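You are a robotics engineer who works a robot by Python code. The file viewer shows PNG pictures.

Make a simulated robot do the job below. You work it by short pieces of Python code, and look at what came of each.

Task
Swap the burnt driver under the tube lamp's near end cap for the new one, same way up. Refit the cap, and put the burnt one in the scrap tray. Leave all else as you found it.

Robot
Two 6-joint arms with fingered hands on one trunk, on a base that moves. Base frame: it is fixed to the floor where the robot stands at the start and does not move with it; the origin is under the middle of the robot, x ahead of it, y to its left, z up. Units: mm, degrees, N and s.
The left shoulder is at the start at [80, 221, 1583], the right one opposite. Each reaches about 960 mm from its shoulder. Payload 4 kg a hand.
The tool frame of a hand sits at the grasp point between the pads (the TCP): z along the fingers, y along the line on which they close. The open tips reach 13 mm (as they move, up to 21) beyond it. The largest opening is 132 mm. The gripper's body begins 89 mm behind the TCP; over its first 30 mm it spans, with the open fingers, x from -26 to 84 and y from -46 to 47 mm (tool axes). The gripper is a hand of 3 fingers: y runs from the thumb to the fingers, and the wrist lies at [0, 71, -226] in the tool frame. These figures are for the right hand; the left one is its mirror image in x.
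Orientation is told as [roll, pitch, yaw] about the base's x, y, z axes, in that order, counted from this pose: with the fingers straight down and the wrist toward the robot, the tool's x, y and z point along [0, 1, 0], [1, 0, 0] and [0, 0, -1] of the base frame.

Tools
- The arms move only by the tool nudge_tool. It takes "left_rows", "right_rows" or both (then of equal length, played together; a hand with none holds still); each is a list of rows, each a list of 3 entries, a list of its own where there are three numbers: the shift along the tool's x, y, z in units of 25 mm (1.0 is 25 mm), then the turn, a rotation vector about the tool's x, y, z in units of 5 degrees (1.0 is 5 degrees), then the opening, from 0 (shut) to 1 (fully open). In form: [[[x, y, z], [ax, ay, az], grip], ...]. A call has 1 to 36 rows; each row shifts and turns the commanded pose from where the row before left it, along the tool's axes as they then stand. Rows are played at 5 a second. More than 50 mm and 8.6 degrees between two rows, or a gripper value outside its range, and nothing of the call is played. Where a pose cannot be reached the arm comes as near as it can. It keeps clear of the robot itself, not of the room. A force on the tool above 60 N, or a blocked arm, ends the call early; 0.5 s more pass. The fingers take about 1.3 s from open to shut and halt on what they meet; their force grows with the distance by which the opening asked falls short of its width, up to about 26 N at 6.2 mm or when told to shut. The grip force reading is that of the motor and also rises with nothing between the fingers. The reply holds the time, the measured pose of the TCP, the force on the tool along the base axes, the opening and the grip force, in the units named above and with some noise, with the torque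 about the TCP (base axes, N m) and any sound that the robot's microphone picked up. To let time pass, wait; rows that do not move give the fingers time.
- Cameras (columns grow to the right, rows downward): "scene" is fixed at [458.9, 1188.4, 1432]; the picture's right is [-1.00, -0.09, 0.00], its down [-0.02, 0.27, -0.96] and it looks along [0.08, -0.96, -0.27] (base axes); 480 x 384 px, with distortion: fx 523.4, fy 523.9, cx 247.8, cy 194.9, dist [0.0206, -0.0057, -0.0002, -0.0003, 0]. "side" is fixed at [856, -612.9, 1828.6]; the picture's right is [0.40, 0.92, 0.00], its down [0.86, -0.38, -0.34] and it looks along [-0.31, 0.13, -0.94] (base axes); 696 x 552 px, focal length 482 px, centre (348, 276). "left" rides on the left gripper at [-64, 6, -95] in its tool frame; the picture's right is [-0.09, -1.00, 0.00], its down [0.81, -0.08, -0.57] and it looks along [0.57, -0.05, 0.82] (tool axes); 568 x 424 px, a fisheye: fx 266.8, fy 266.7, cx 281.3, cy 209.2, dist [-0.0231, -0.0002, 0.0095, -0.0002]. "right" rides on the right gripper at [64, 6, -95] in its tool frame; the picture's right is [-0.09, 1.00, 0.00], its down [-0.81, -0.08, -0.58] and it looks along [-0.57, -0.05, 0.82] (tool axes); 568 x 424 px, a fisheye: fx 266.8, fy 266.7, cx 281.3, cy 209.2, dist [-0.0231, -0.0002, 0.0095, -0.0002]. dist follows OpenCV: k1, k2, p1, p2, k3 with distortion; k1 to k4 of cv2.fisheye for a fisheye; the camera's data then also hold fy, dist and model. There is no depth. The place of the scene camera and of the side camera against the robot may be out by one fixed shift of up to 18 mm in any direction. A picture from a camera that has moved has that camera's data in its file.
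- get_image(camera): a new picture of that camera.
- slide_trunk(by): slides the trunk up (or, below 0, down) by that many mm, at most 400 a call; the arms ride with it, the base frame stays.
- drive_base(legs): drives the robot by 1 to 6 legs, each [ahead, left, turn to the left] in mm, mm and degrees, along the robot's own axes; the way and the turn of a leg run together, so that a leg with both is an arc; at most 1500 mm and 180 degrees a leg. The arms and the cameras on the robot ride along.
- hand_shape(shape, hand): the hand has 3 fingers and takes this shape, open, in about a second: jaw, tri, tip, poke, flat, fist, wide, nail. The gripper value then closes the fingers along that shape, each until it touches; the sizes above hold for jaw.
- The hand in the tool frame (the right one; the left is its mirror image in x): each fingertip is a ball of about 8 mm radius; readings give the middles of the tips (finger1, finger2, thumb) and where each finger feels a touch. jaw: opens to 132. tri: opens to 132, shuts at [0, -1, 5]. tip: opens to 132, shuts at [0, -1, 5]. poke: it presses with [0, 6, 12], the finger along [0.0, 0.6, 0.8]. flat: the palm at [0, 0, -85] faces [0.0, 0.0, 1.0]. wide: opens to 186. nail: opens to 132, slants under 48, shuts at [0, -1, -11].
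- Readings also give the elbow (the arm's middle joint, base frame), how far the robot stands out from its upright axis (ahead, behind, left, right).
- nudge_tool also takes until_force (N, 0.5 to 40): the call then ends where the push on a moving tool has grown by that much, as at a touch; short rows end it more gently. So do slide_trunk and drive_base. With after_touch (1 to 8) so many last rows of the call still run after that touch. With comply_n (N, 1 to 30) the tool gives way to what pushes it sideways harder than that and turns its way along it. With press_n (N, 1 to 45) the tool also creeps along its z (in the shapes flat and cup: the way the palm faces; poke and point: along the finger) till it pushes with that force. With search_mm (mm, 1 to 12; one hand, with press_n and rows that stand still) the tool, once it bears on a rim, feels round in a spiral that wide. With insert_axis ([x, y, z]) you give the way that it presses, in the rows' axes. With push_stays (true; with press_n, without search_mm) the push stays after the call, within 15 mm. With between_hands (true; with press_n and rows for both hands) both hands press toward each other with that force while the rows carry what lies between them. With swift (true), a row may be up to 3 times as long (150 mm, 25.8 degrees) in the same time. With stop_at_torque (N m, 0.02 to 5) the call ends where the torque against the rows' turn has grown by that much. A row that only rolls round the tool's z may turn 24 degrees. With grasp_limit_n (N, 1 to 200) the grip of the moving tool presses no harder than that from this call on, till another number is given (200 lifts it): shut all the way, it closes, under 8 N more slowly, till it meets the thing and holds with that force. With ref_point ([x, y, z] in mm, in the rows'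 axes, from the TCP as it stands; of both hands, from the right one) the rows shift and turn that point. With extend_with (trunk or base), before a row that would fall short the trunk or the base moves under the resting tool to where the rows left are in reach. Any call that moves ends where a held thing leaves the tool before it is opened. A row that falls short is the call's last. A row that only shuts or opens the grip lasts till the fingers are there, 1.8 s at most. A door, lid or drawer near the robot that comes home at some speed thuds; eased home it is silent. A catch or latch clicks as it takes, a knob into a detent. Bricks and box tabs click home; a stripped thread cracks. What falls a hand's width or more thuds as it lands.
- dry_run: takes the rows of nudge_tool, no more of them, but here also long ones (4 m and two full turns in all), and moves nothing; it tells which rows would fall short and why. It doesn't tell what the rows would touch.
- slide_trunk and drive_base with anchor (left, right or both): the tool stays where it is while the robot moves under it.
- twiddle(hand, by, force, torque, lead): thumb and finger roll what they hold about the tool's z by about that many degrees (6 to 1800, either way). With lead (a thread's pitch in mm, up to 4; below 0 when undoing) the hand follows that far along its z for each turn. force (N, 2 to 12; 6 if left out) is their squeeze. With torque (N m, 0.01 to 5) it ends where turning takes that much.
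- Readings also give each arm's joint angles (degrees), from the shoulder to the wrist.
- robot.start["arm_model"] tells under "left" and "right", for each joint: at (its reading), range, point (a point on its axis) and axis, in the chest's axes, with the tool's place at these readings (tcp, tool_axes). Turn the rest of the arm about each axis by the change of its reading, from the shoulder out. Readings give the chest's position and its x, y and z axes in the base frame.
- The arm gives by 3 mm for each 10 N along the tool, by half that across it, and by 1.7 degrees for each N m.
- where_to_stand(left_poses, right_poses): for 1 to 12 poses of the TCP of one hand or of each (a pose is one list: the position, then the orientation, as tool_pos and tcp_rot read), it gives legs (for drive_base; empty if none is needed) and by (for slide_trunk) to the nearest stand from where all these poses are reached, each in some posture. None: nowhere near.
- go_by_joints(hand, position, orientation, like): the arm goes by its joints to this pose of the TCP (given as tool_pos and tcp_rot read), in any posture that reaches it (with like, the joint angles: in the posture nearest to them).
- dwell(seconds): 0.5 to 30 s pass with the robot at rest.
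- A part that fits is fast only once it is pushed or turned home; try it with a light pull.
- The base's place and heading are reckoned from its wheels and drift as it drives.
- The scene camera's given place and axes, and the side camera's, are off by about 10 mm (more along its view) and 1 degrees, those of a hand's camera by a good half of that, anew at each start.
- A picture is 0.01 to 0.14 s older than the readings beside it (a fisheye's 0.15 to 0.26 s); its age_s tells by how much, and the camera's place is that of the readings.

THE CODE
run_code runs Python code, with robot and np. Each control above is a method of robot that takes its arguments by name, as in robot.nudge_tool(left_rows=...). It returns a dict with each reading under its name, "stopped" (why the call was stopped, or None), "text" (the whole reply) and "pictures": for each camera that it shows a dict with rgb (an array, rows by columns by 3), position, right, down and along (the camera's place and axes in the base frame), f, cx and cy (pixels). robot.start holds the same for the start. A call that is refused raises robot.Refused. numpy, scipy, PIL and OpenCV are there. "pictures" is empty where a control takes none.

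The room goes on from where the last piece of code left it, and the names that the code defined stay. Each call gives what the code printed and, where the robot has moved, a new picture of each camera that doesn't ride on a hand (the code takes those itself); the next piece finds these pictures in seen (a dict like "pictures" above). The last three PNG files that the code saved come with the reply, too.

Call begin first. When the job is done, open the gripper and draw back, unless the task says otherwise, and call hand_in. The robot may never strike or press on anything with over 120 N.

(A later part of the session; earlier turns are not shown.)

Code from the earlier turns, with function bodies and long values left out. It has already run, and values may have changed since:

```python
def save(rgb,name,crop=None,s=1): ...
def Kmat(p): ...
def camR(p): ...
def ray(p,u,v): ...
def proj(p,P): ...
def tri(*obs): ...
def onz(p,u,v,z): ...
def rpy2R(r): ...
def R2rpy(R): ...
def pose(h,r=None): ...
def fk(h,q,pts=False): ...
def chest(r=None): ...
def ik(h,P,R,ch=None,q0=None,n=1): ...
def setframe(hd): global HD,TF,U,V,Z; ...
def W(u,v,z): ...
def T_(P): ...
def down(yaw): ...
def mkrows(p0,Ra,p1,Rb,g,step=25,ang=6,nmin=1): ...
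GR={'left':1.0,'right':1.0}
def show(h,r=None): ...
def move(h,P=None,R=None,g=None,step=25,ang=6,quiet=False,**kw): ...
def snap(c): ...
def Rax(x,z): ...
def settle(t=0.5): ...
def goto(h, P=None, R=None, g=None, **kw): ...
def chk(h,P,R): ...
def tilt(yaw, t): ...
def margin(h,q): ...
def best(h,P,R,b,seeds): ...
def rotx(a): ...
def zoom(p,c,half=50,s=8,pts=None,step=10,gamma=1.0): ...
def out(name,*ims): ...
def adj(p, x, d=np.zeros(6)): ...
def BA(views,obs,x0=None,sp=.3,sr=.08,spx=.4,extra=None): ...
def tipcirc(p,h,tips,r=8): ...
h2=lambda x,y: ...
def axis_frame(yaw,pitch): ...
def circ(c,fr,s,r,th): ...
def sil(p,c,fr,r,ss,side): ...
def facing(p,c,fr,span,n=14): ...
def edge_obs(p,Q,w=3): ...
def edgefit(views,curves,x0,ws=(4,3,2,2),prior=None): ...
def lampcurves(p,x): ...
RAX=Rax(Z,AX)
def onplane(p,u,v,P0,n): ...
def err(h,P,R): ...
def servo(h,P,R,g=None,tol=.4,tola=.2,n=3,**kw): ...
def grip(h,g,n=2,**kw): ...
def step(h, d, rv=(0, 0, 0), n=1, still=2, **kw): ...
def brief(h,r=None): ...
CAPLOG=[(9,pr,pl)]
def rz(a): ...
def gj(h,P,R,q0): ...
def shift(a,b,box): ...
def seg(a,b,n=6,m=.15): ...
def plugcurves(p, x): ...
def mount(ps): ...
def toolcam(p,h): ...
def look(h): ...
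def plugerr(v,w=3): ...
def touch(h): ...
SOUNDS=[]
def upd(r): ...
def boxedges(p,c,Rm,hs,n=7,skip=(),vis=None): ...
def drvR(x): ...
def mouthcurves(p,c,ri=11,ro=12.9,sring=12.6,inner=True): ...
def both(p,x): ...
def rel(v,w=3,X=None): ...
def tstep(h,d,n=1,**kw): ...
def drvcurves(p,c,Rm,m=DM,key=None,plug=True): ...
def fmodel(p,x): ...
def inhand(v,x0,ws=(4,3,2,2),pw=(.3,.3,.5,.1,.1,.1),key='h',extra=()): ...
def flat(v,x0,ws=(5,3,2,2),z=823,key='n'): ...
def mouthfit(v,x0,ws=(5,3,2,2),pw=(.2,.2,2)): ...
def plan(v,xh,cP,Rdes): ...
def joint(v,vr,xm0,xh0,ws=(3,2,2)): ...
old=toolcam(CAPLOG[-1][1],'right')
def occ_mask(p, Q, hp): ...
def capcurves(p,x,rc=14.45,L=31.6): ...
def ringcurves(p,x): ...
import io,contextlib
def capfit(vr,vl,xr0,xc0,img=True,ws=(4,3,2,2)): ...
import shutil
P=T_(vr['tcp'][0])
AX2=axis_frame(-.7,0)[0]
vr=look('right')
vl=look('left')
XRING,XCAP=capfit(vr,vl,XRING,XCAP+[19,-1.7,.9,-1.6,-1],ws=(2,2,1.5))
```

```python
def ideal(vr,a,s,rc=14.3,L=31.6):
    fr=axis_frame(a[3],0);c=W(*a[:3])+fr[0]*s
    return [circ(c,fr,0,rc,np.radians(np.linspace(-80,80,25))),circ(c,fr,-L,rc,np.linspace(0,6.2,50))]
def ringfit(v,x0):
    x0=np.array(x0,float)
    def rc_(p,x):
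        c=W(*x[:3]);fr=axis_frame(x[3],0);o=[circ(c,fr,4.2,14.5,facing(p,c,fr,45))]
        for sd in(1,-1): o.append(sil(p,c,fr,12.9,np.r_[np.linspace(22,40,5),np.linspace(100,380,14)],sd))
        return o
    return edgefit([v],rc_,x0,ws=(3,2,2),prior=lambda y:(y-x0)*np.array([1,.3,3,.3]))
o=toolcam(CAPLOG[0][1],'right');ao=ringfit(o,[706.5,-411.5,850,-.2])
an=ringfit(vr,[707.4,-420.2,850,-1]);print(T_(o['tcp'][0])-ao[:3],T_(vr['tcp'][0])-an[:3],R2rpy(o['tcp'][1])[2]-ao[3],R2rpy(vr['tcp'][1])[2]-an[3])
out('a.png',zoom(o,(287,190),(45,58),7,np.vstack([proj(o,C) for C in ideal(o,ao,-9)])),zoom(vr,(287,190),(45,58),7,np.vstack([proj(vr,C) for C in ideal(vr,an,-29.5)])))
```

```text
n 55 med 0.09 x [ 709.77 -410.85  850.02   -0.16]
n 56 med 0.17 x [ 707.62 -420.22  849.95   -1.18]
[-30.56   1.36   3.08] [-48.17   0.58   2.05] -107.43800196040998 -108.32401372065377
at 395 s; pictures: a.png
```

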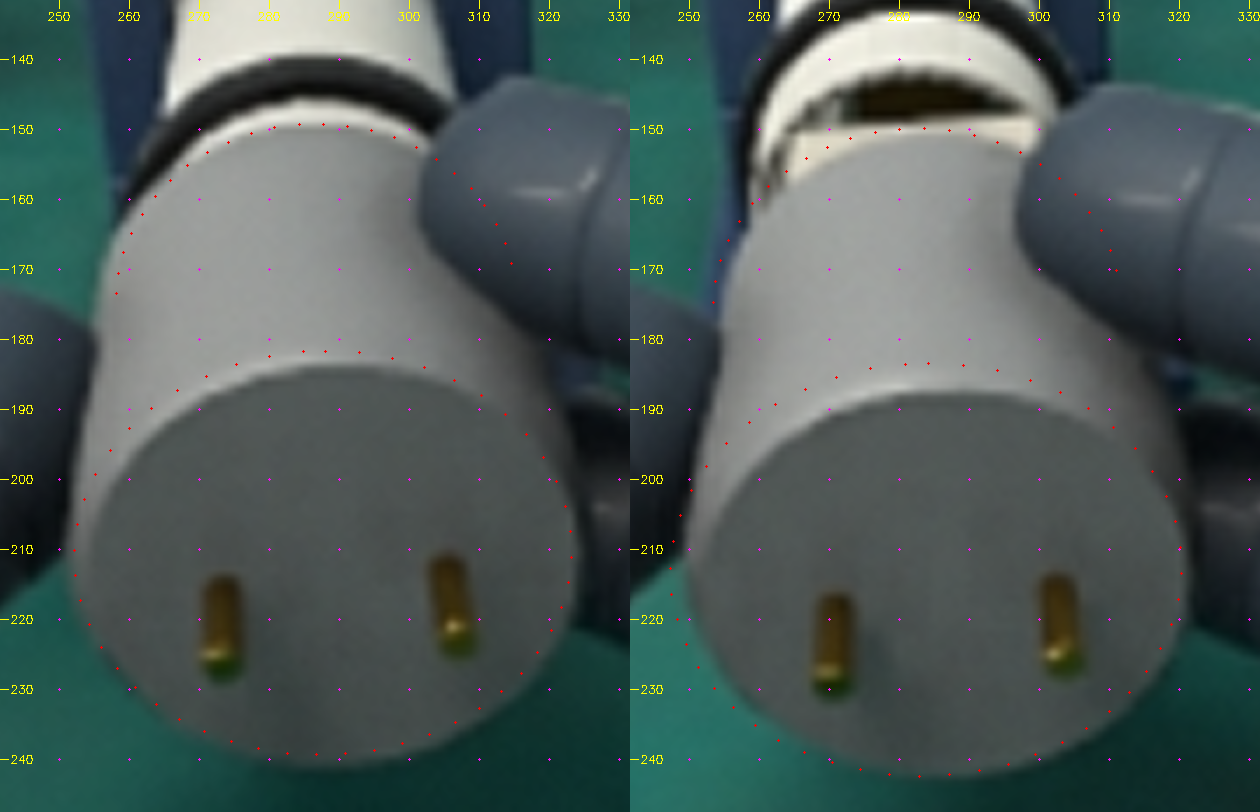

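```python
AX2=axis_frame(-.9,0)[0]
step('right',AX2*1.2+W(0,.9,.3));brief('right')
step('right',AX2*13,n=13,still=3,until_force=2);brief('right')
vr=look('right');vl=look('left');touch('right')
an=ringfit(vr,an);s=(T_(vr['tcp'][0])-an[:3])[0]+18.7;print(s)
out('a.png',zoom(vr,(287,190),(45,58),7,np.vstack([proj(vr,C) for C in ideal(vr,an,s)])),zoom(vl,(365,208),(35,25),9,gamma=.7))
```

```text
[ 661.3 -417.4  853.5] F [ 0.6  0.1 -0.1] Tq [-0.02  0.   -0.02] w 21.7 None []
[ 674.  -419.2  852.4] F [-0.2  0.1  0.2] Tq [-0.03  0.02  0.  ] w 22.5 None []
tips [[11.8, 13.8, 4.1], [-11.9, 19.5, 5.2], [0.5, -19.6, 2.8]] touch [[7.1, 11.1, 3.8], [-10.6, 13.7, 5.2], [-1.3, -14.5, 3.7]] w 22.5 gf 17.7
n 53 med 0.15 x [ 708.21 -420.26  849.92   -1.17]
-15.525745663409158
at 400 s; pictures: scene, side, a.png
```

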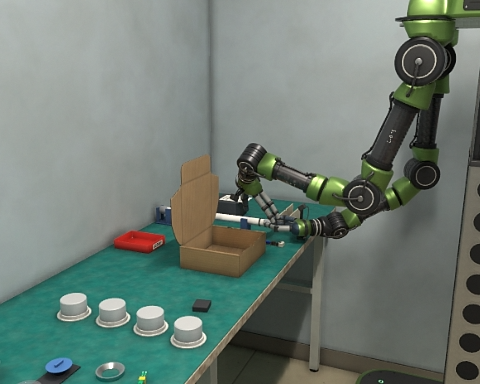

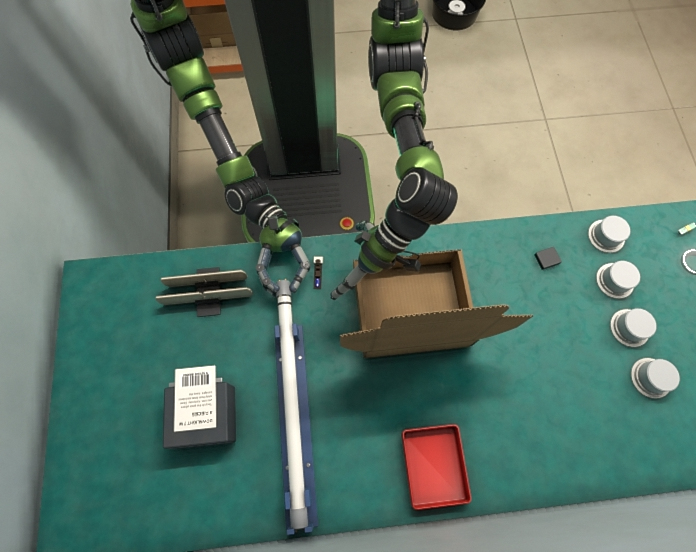

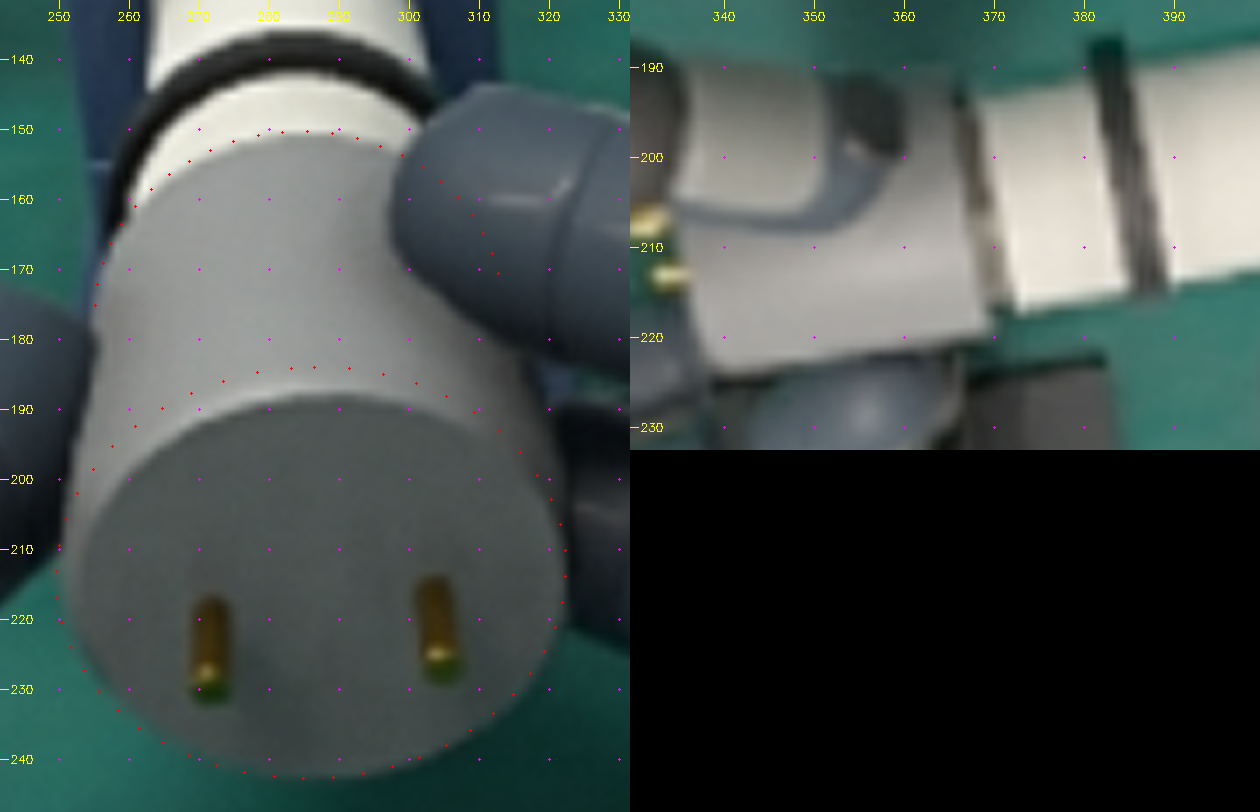

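```python
step('right',AX2*10+W(0,.4,0),n=14,still=3,until_force=3);brief('right')
vr=look('right');brief('right');vl=look('left');touch('right')
out('a.png',zoom(vr,(287,190),(45,58),7),zoom(vl,(365,208),(35,25),9,gamma=.7))
```

```text
[ 677.  -417.7  851.7] F [0.6 0.5 0.3] Tq [0. 0. 0.] w 22.3 stopped in row 9 (right hand): the force on the tool changed by as much as was asked; the commanded pose now lies on the row's line, as far along as the tool got []
[ 676.8 -417.8  851.7] F [-0.7  0.2 -0.1] Tq [-0.03  0.01  0.02] w 22.6 None []
tips [[12.9, 15.0, 4.4], [-11.9, 19.5, 5.2], [0.1, -19.1, 2.4]] touch [[8.4, 11.5, 3.6], [-10.3, 13.9, 4.8], [-1.0, -14.2, 2.8]] w 22.7 gf 18.4
at 404 s; pictures: scene, side, a.png
```

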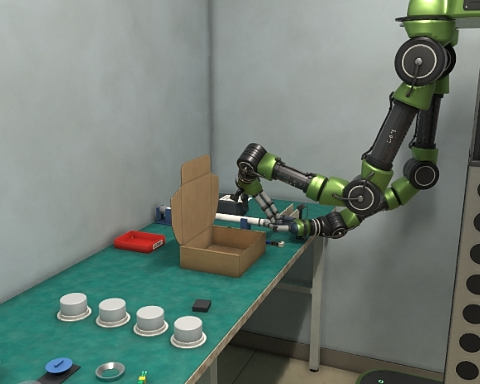

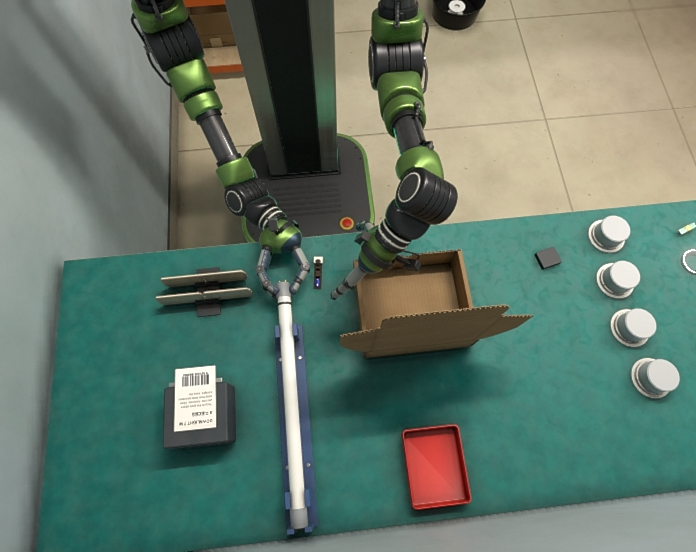

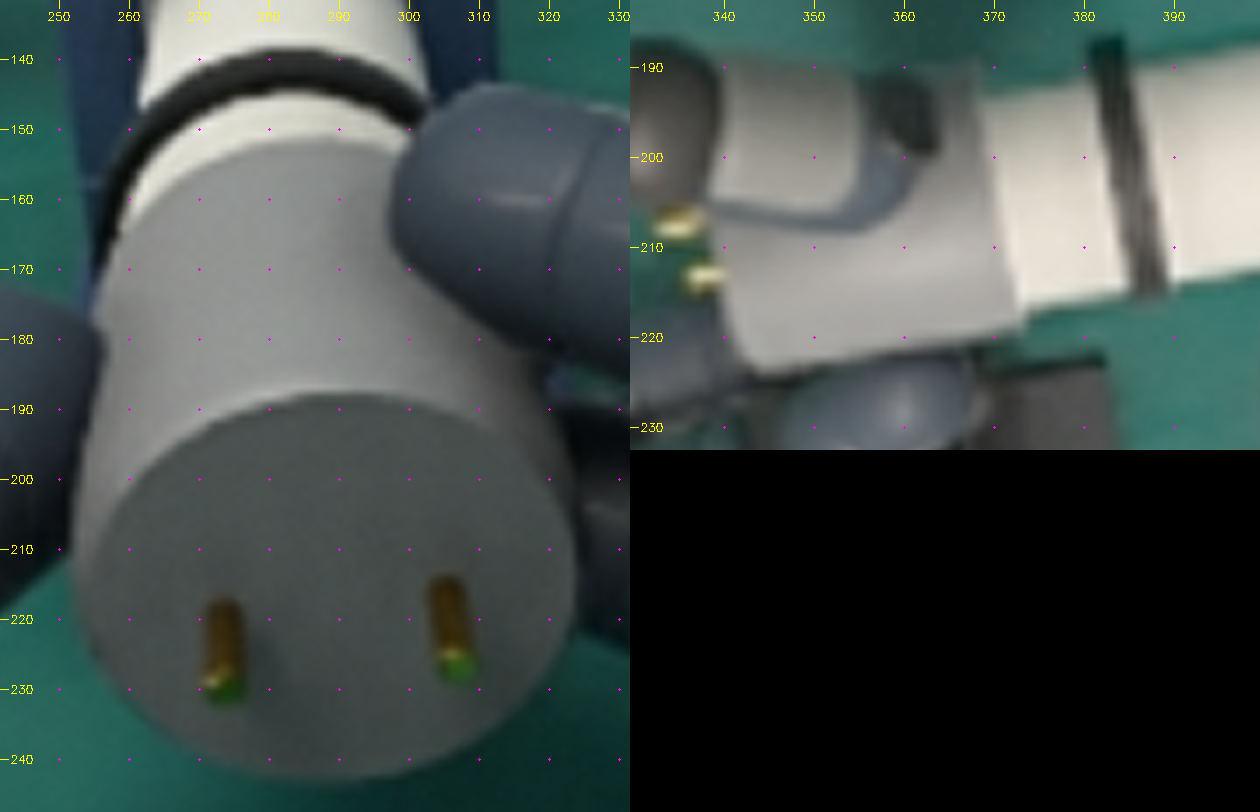

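```python
an=ringfit(vr,an)
o=toolcam(CAPLOG[1][1],'right');ao=ringfit(o,[706.5,-411.5,850,-.2])
out('a.png',zoom(o,(285,160),(35,28),10,np.vstack([proj(o,C) for C in ideal(o,ao,-13)]),gamma=1.3),zoom(vr,(285,160),(35,28),10,np.vstack([proj(vr,C) for C in ideal(vr,an,-12.6)]),gamma=1.3))
ol=CAPLOG[1][2]
out('b.png',zoom(ol,(385,220),(22,22),14,gamma=.6),zoom(vl,(372,204),(22,22),14,gamma=.6))
```

```text
n 55 med 0.14 x [ 708.42 -418.44  848.9    -1.17]
n 54 med 0.22 x [ 706.79 -412.34  849.93   -0.21]
at 404 s; pictures: a.png, b.png
```

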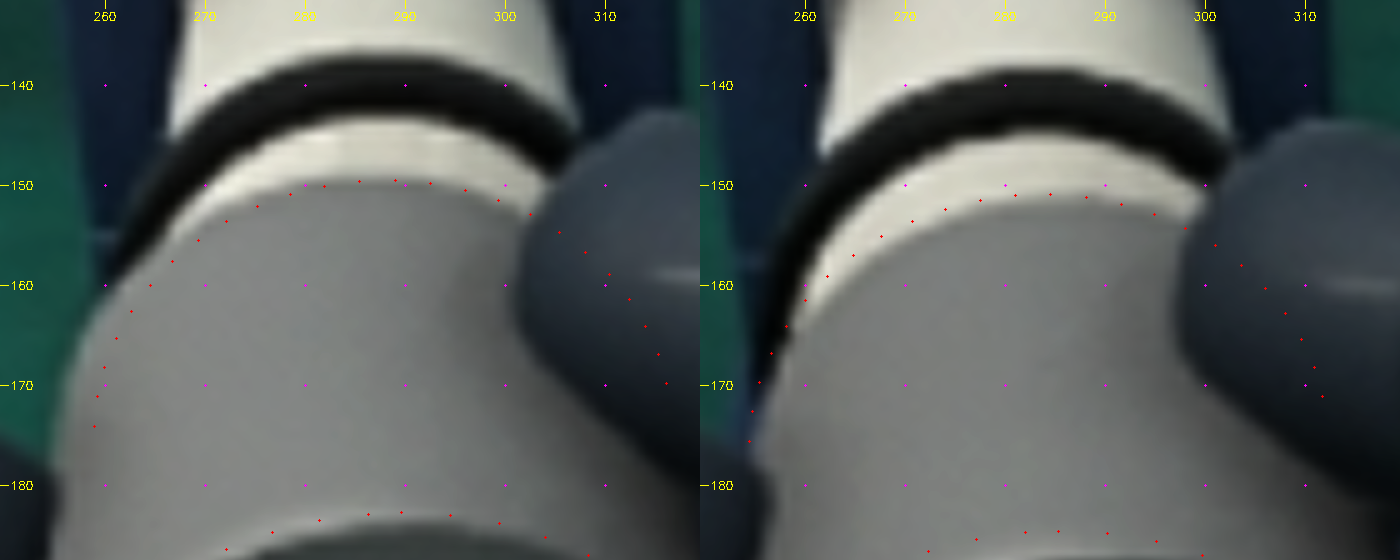

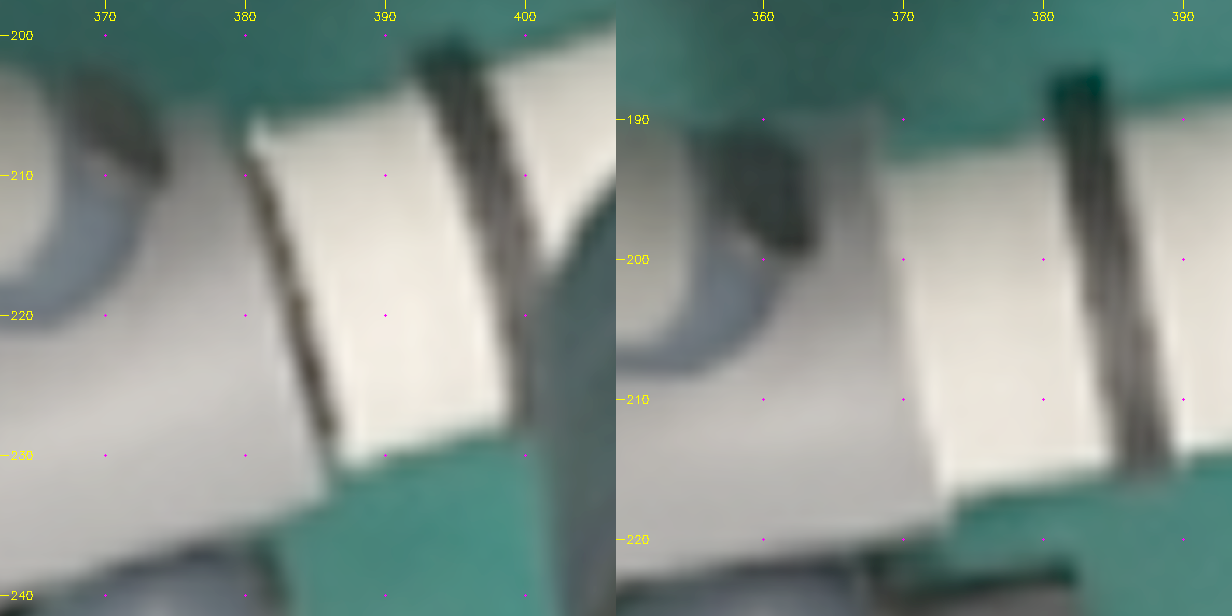

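```python
step('right',-AX2*1.5);step('right',W(0,1.2,.8));brief('right')
step('right',AX2*9,n=13,still=3,until_force=3);brief('right')
vr=look('right');brief('right');vl=look('left');touch('right')
an=ringfit(vr,an);s=(T_(vr['tcp'][0])-an[:3])[0]+18.7;print(s)
out('a.png',zoom(vr,(285,160),(35,28),10,np.vstack([proj(vr,C) for C in ideal(vr,an,s)]),gamma=1.3),zoom(vl,(372,204),(22,22),13,gamma=.6))
```

```text
[ 676.9 -416.8  852.6] F [ 0.2 -0.3 -0.1] Tq [-0.01 -0.04  0.  ] w 22.7 None []
[ 676.3 -416.9  853.7] F [-1.4 -0.2 -0.5] Tq [ 0.03  0.01 -0.03] w 22.7 stopped in row 6 (right hand): the force on the tool changed by as much as was asked; the commanded pose now lies on the row's line, as far along as the tool got []
[ 676.  -417.   853.9] F [-1.2  0.4 -0.3] Tq [ 0.03 -0.   -0.01] w 22.1 None []
tips [[11.7, 16.0, 5.2], [-11.9, 19.5, 5.2], [0.1, -19.1, 2.4]] touch [[7.0, 10.8, 3.2], [-9.6, 14.1, 5.1], [-1.1, -14.3, 3.4]] w 22.3 gf 18.3
n 55 med 0.12 x [ 708.74 -419.18  850.13   -1.01]
-14.002267305591705
at 408 s; pictures: scene, side, a.png
```

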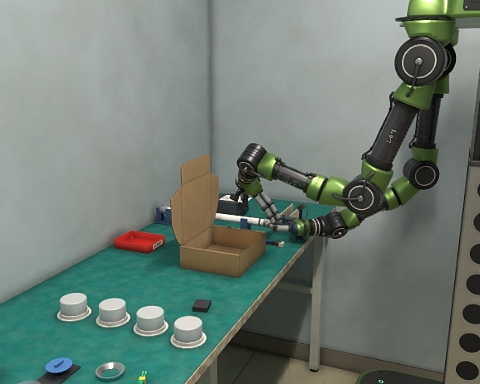

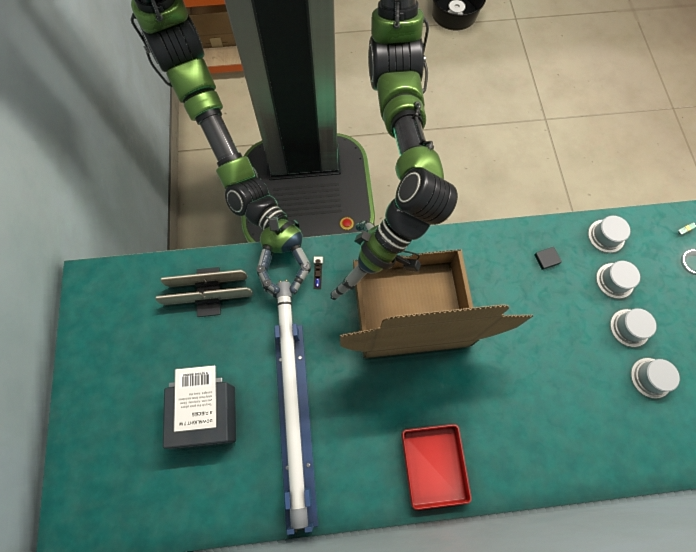

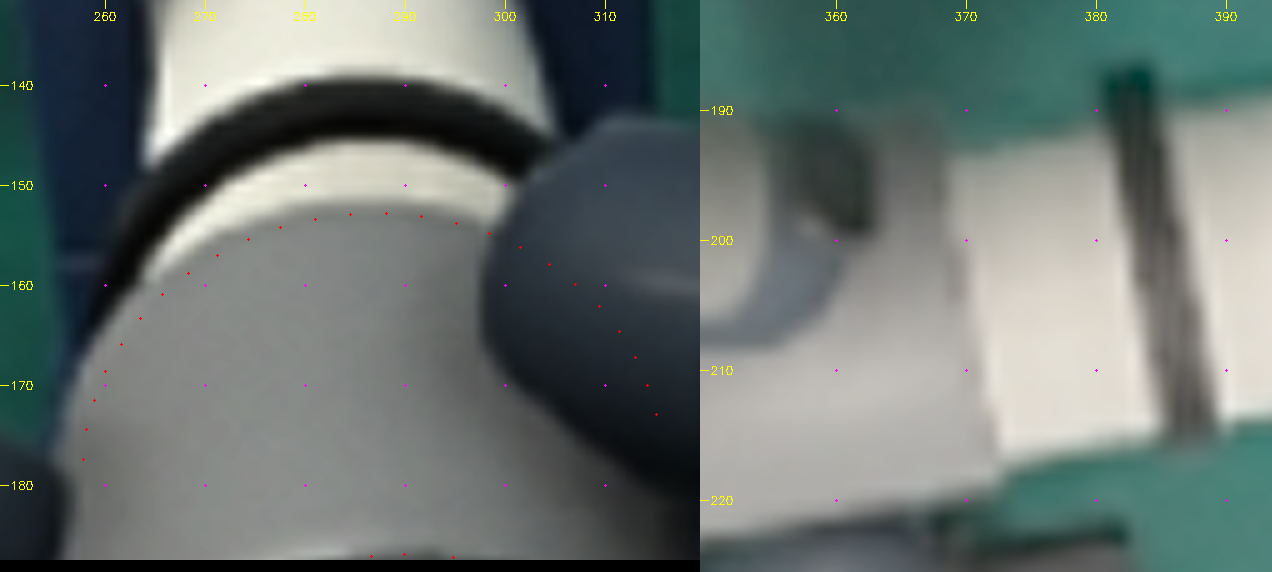

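```python
step('right',-AX2*3,n=2);step('right',W(0,-.2,1.3));brief('right')
vr=look('right');vl=look('left');touch('right')
an=ringfit(vr,an);s=(T_(vr['tcp'][0])-an[:3])[0]+18.7;print(s)
out('a.png',zoom(vr,(285,160),(35,28),10,np.vstack([proj(vr,C) for C in ideal(vr,an,s)]),gamma=1.3),zoom(vl,(368,204),(22,22),13,gamma=.6))
def prof(v,x0,x1,y0=184,y1=226):
    I=v['rgb'].astype(float);g=(I[...,0]-I[...,1])[y0:y1,x0:x1].mean(1)  # greenness edge
    th=(np.percentile(g,15)+np.percentile(g,85))/2
    return [round(y0+i+(th-g[i])/(g[i+1]-g[i]),2) for i in range(len(g)-1) if (g[i]-th)*(g[i+1]-th)<0]
for x in (362,364,366,368,374,376,378): print(x,prof(vl,x,x+1))
```

```text
[ 675.1 -417.4  854.2] F [-0.2 -0.4  0.2] Tq [ 0.02 -0.    0.04] w 22.3 None []
tips [[11.7, 16.0, 5.2], [-11.9, 19.5, 5.2], [0.1, -19.1, 2.4]] touch [[6.4, 10.9, 4.1], [-10.2, 14.1, 5.2], [-0.7, -14.0, 3.0]] w 22.3 gf 18.3
n 54 med 0.15 x [ 708.85 -419.63  849.89   -1.04]
-15.068028906971495
362 [np.float64(193.77)]
364 [np.float64(193.77)]
366 [np.float64(193.76)]
368 [np.float64(194.01)]
374 [np.float64(193.34), np.float64(216.9), np.float64(223.14)]
376 [np.float64(192.64), np.float64(216.73), np.float64(222.69)]
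378 [np.float64(192.11), np.float64(216.25), np.float64(222.51)]
at 410 s; pictures: scene, side, a.png
```

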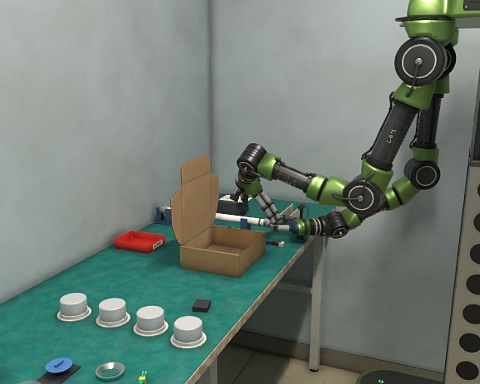

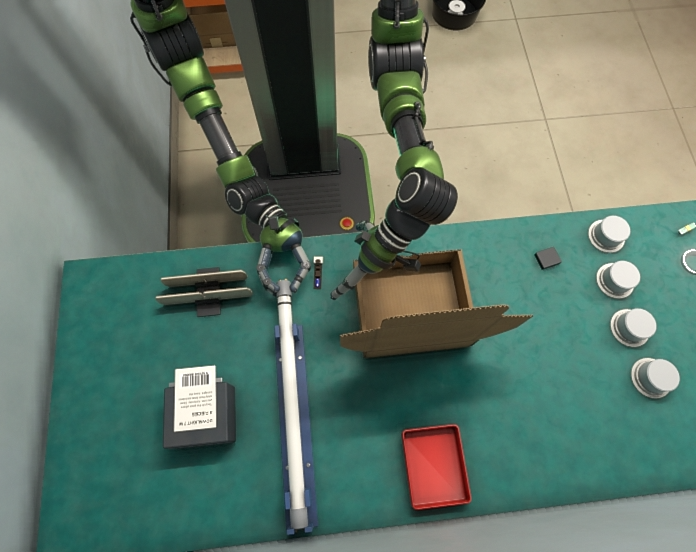

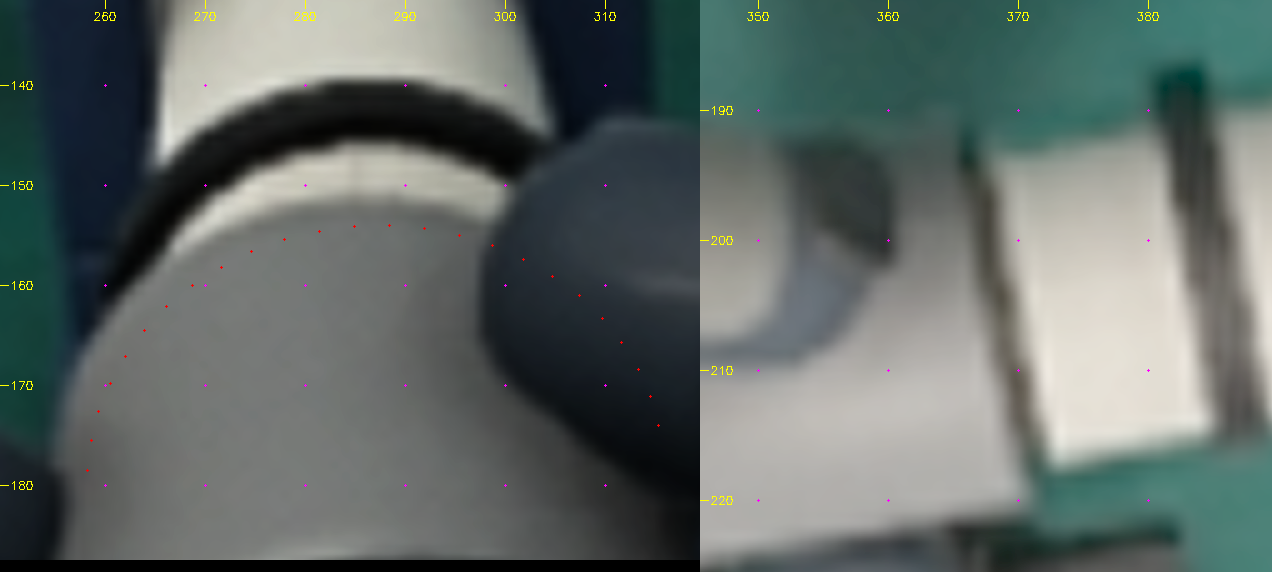

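```python
step('right',AX2*1.2+W(0,-.3,-.4))
step('right',AX2*9,n=13,still=3,until_force=4);brief('right')
vr=look('right');brief('right');vl=look('left');touch('right')
out('a.png',zoom(vr,(285,185),(45,60),6,gamma=1.1),zoom(vl,(365,204),(32,25),10,gamma=.6))
```

```text
[ 684.  -417.5  854.8] F [-0.7  0.3 -0.8] Tq [ 0.01  0.03 -0.02] w 22.3 None []
[ 684.  -417.5  854.9] F [-0.6 -0.1 -1. ] Tq [0.01 0.   0.01] w 22.3 None []
tips [[11.7, 16.0, 5.2], [-11.9, 19.5, 5.2], [0.1, -19.1, 2.4]] touch [[6.9, 11.9, 4.0], [-10.4, 15.6, 4.9], [-1.0, -12.7, 3.5]] w 22.3 gf 18.6
at 416 s; pictures: scene, side, a.png
```

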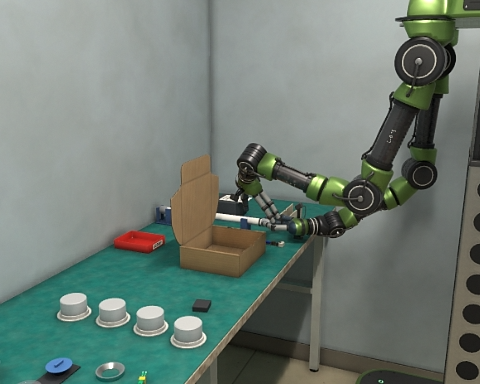

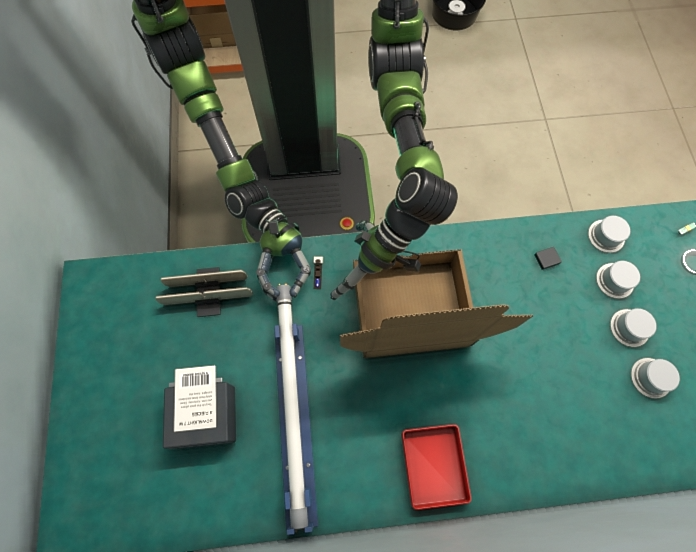

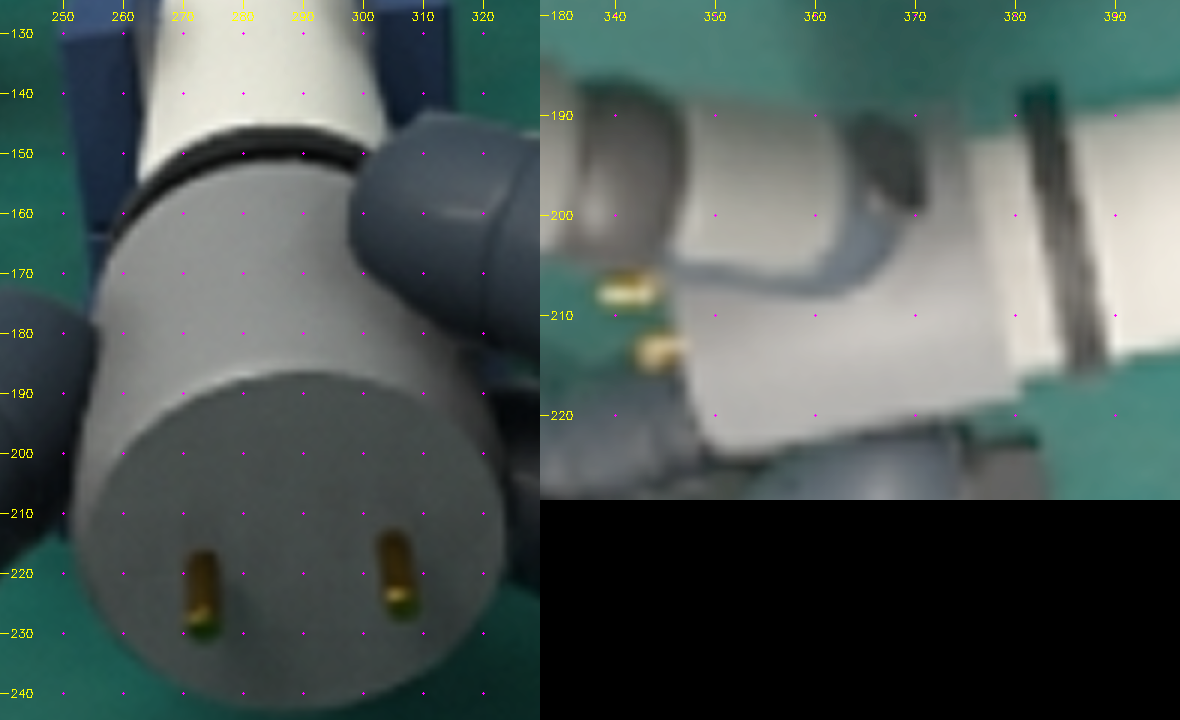

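```python
step('right',AX2*1+W(0,.3,-1.1));brief('right')
for i in range(9):
    step('right',AX2*1.3,still=3);F=brief('right')
    if -F[0]>10 or (SOUNDS and SOUNDS[-1][0]>416): break
vr=look('right');brief('right');vl=look('left');touch('right')
out('a.png',zoom(vr,(285,185),(45,60),6,gamma=1.1),zoom(vl,(365,204),(32,25),10,gamma=.6))
```

```text
[ 685.4 -418.3  853.6] F [ 0.   0.3 -0.6] Tq [-0.02  0.02  0.03] w 22.3 None []
[ 686.6 -418.1  855. ] F [-0.2  0.1 -0.2] Tq [-0.01 -0.    0.  ] w 22.3 None []
[ 688.2 -417.6  853.2] F [ 0.1 -0.3  0.3] Tq [-0.02  0.02 -0.03] w 22.3 None []
[ 690.1 -417.7  855.2] F [-1.   0.  -0.2] Tq [-0.01 -0.   -0.04] w 22.2 None []
[ 690.6 -417.5  854.8] F [-3.6 -0.4  1.5] Tq [ 0.    0.02 -0.06] w 22.3 None []
[ 689.1 -418.6  854.1] F [-6.8  0.4  0.8] Tq [ 0.04  0.05 -0.05] w 22.7 None []
[ 689.3 -418.5  854. ] F [-8.5 -0.   1.5] Tq [-0.01  0.04 -0.09] w 22.8 None []
   >> heard: snap at 423.7
[ 689.5 -418.6  854. ] F [-11.1   0.1   2.3] Tq [ 0.02  0.05 -0.08] w 22.8 None ['heard: snap']
[ 689.6 -418.6  854. ] F [-12.1   0.1   2.7] Tq [-0.05  0.06 -0.12] w 23.1 None []
tips [[12.2, 14.7, 4.3], [-11.9, 19.5, 5.2], [0.1, -19.1, 2.4]] touch [[7.2, 10.7, 3.7], [-10.5, 14.2, 5.2], [-0.6, -14.6, 3.6]] w 23.1 gf 26.3
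at 425 s; pictures: scene, side, a.png
```

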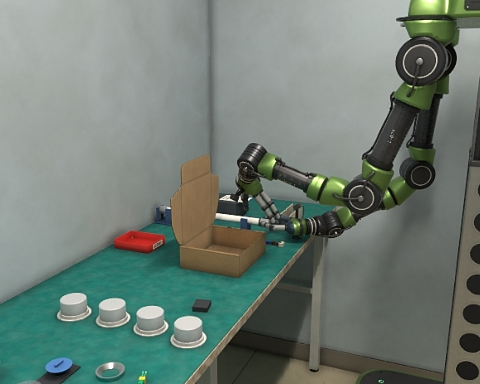

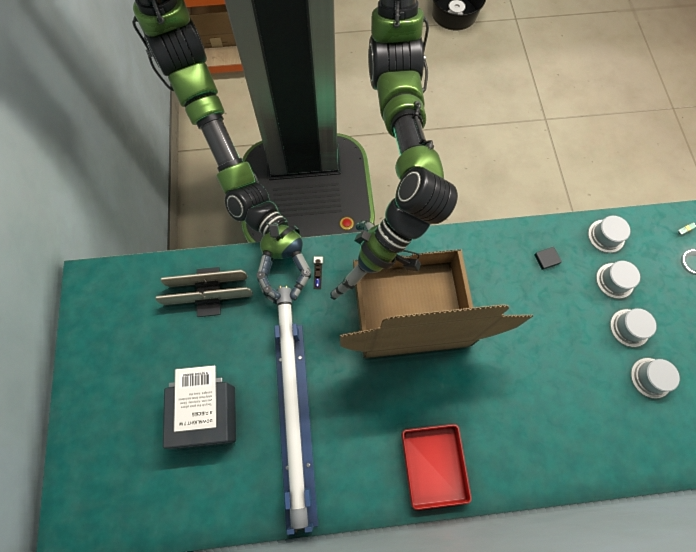

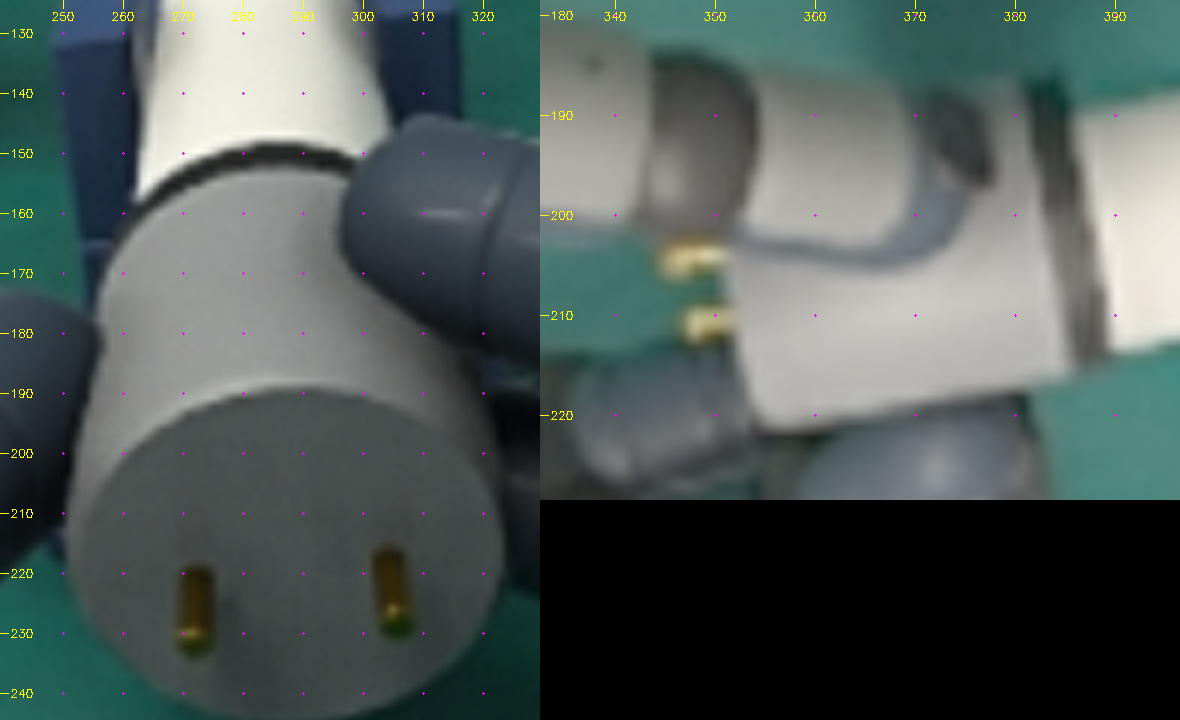

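```python
n0=len(SOUNDS)
for i in range(9):
    step('right',-AX2*1.05,still=4);F=brief('right')
    if F[0]>1.0 or len(SOUNDS)>n0: break
print(SOUNDS)
```

```text
[ 689.5 -418.6  854.1] F [-10.7   1.1   2.1] Tq [ 0.    0.03 -0.06] w 23.1 None []
[ 689.3 -418.6  854.2] F [-8.5  0.6  1.7] Tq [-0.02  0.04  0.  ] w 23.1 None []
[ 689.3 -418.6  854.2] F [-8.   0.4  1.7] Tq [-0.01  0.07 -0.03] w 23.1 None []
[ 688.9 -418.6  854.4] F [-6.  -0.4  1.4] Tq [-0.04  0.02 -0.04] w 22.4 None []
[ 688.7 -418.6  854.4] F [-3.8 -0.   1.9] Tq [-0.02  0.02 -0.03] w 22.4 None []
[ 689.1 -417.4  853.6] F [-1.2  0.5  2.3] Tq [ 0.    0.   -0.06] w 22.3 None []
[ 688.7 -417.6  853.6] F [1.  1.2 2.5] Tq [-0.02  0.04 -0.06] w 22.5 None []
[ 688.3 -417.8  853.7] F [1.9 0.2 2.6] Tq [-0.06 -0.04 -0.05] w 22.5 None []
[(423.7, 'heard: snap')]
at 434 s; pictures: scene, side
```

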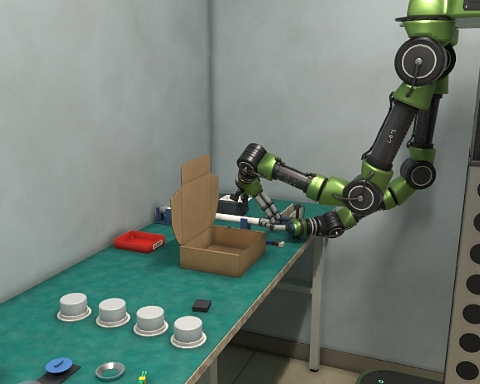

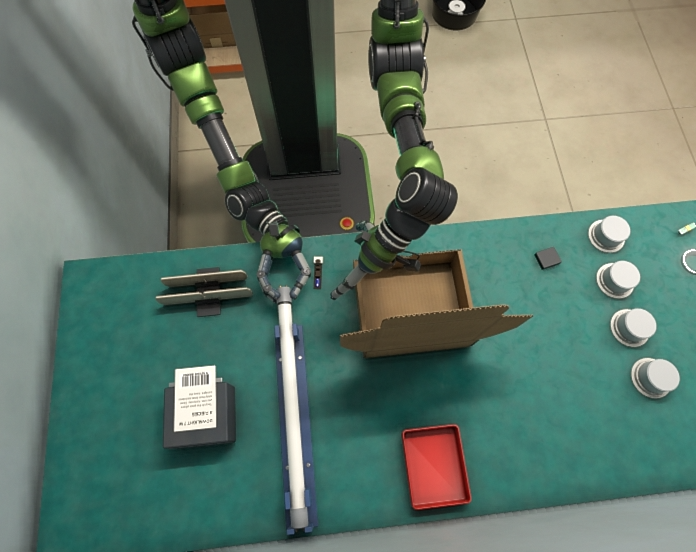

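```python
step('right',AX2*1.5+Z*.6);brief('right')
rows=[[[0,0,0],[0,0,0],g] for g in (0.15,0.18,0.21,0.25,0.3,0.33,0.33)]
upd(robot.nudge_tool(right_rows=rows));GR['right']=.33;settle();brief('right');touch('right')
step('right',-AX2*50,n=8,until_force=4);brief('right')
vr=look('right');vl=look('left')
out('a.png',zoom(vr,(285,150),(45,50),6),zoom(vl,(368,205),(32,25),10,gamma=.7))
print(SOUNDS)
```

```text
[ 688.5 -417.9  853.6] F [0.4 0.8 2.7] Tq [-0.03 -0.01 -0.01] w 22.5 None []
[ 689.7 -417.6  852.7] F [-0.  -0.2 -0. ] Tq [ 0.01  0.01 -0.02] w 43.2 None []
tips [[12.0, 28.8, 5.3], [-12.0, 29.4, 4.6], [-0.2, -31.1, 3.6]] touch None w 43.2 gf 0.1
[ 639.7 -417.7  854. ] F [-0.1 -0.2 -0.1] Tq [0.01 0.01 0.  ] w 43.2 None []
[(423.7, 'heard: snap')]
at 441 s; pictures: scene, side, a.png
```

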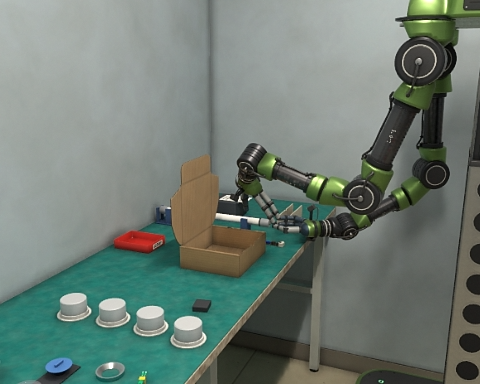

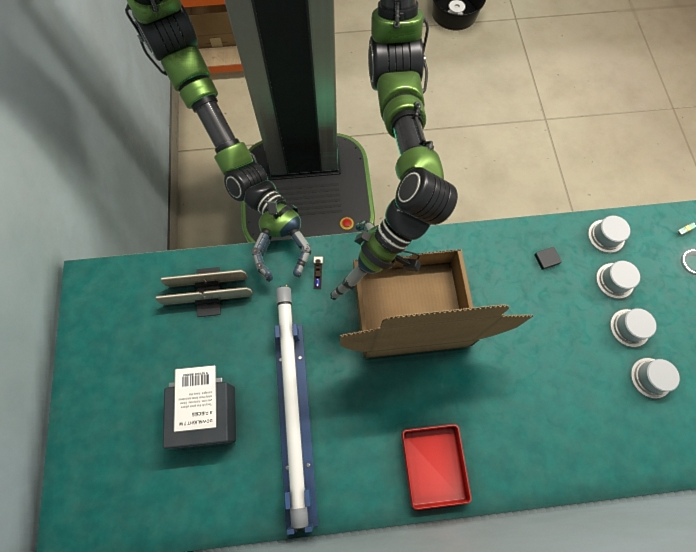

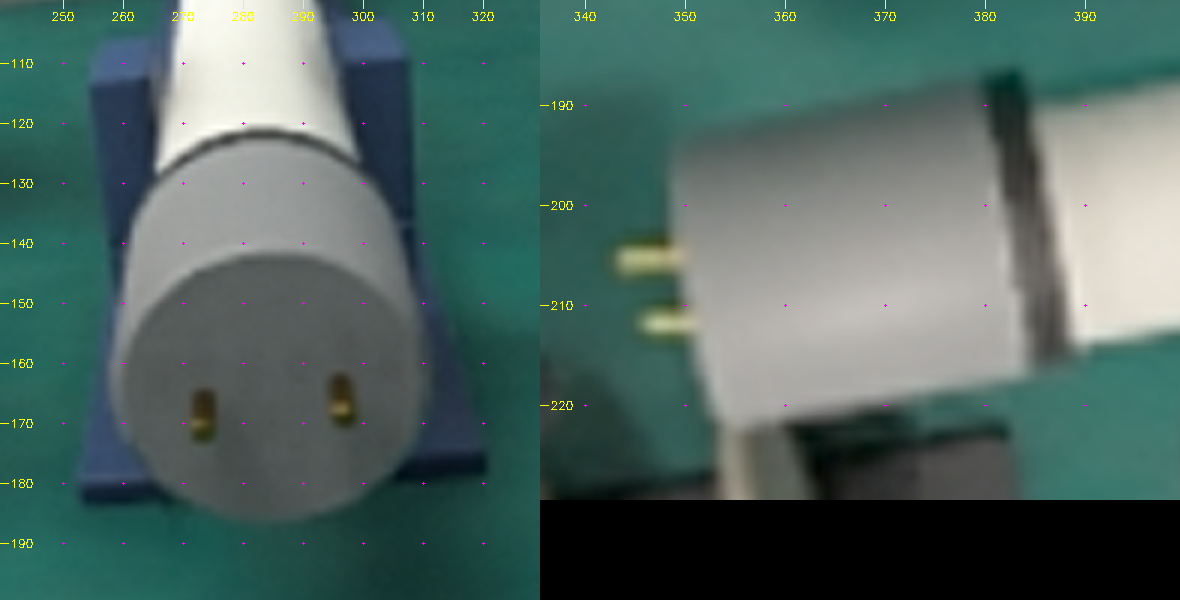

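```python
goto('right',W(630,-420,925),RAX,step=15)
goto('right',W(640,-480,1000),RAX,step=20);T1=look('right')
P,R=W(700,-640,1000),rz(25)@RAX
if chk('right',P,R): goto('right',P,R,step=20)
T2=look('right')
save(T1['rgb'],'a.png',(0,0,400,260),3);save(T2['rgb'],'b.png',(0,0,400,260),3);save(seen['side']['rgb'],'c.png',(300,280,580,552),4)
```

```text
right t 442.9 uvz [ 629.89 -419.05  925.  ] rpy [  89.9    0.  -108.2] F(uvz) [0.07 0.44 0.6 ] Tq [-0.01 -0.04  0.01] w 43.2 gf 0.1 q [-24.2 -17.4   0.   91.9 132.  -22.6 -44.2] STOP: None
right t 444.9 uvz [ 640.6  -480.91  999.  ] rpy [  89.8    0.1 -107.7] F(uvz) [0.2  0.38 0.2 ] Tq [ 0.   -0.01  0.01] w 43.6 gf 0.1 q [ -8.8 -21.4   0.  107.7  95.8 -32.7  -6.8] STOP: None
right t 448.3 uvz [ 700.64 -640.42  999.4 ] rpy [ 90.2  -0.1 -82.8] F(uvz) [ 0.23  0.28 -0.8 ] Tq [-0.03  0.01 -0.04] w 43.6 gf 0.2 q [ 30.7   4.5   0.   83.3  89.8 -96.9  -2.5] STOP: None
at 449 s; pictures: scene, side, a.png, b.png, c.png
```

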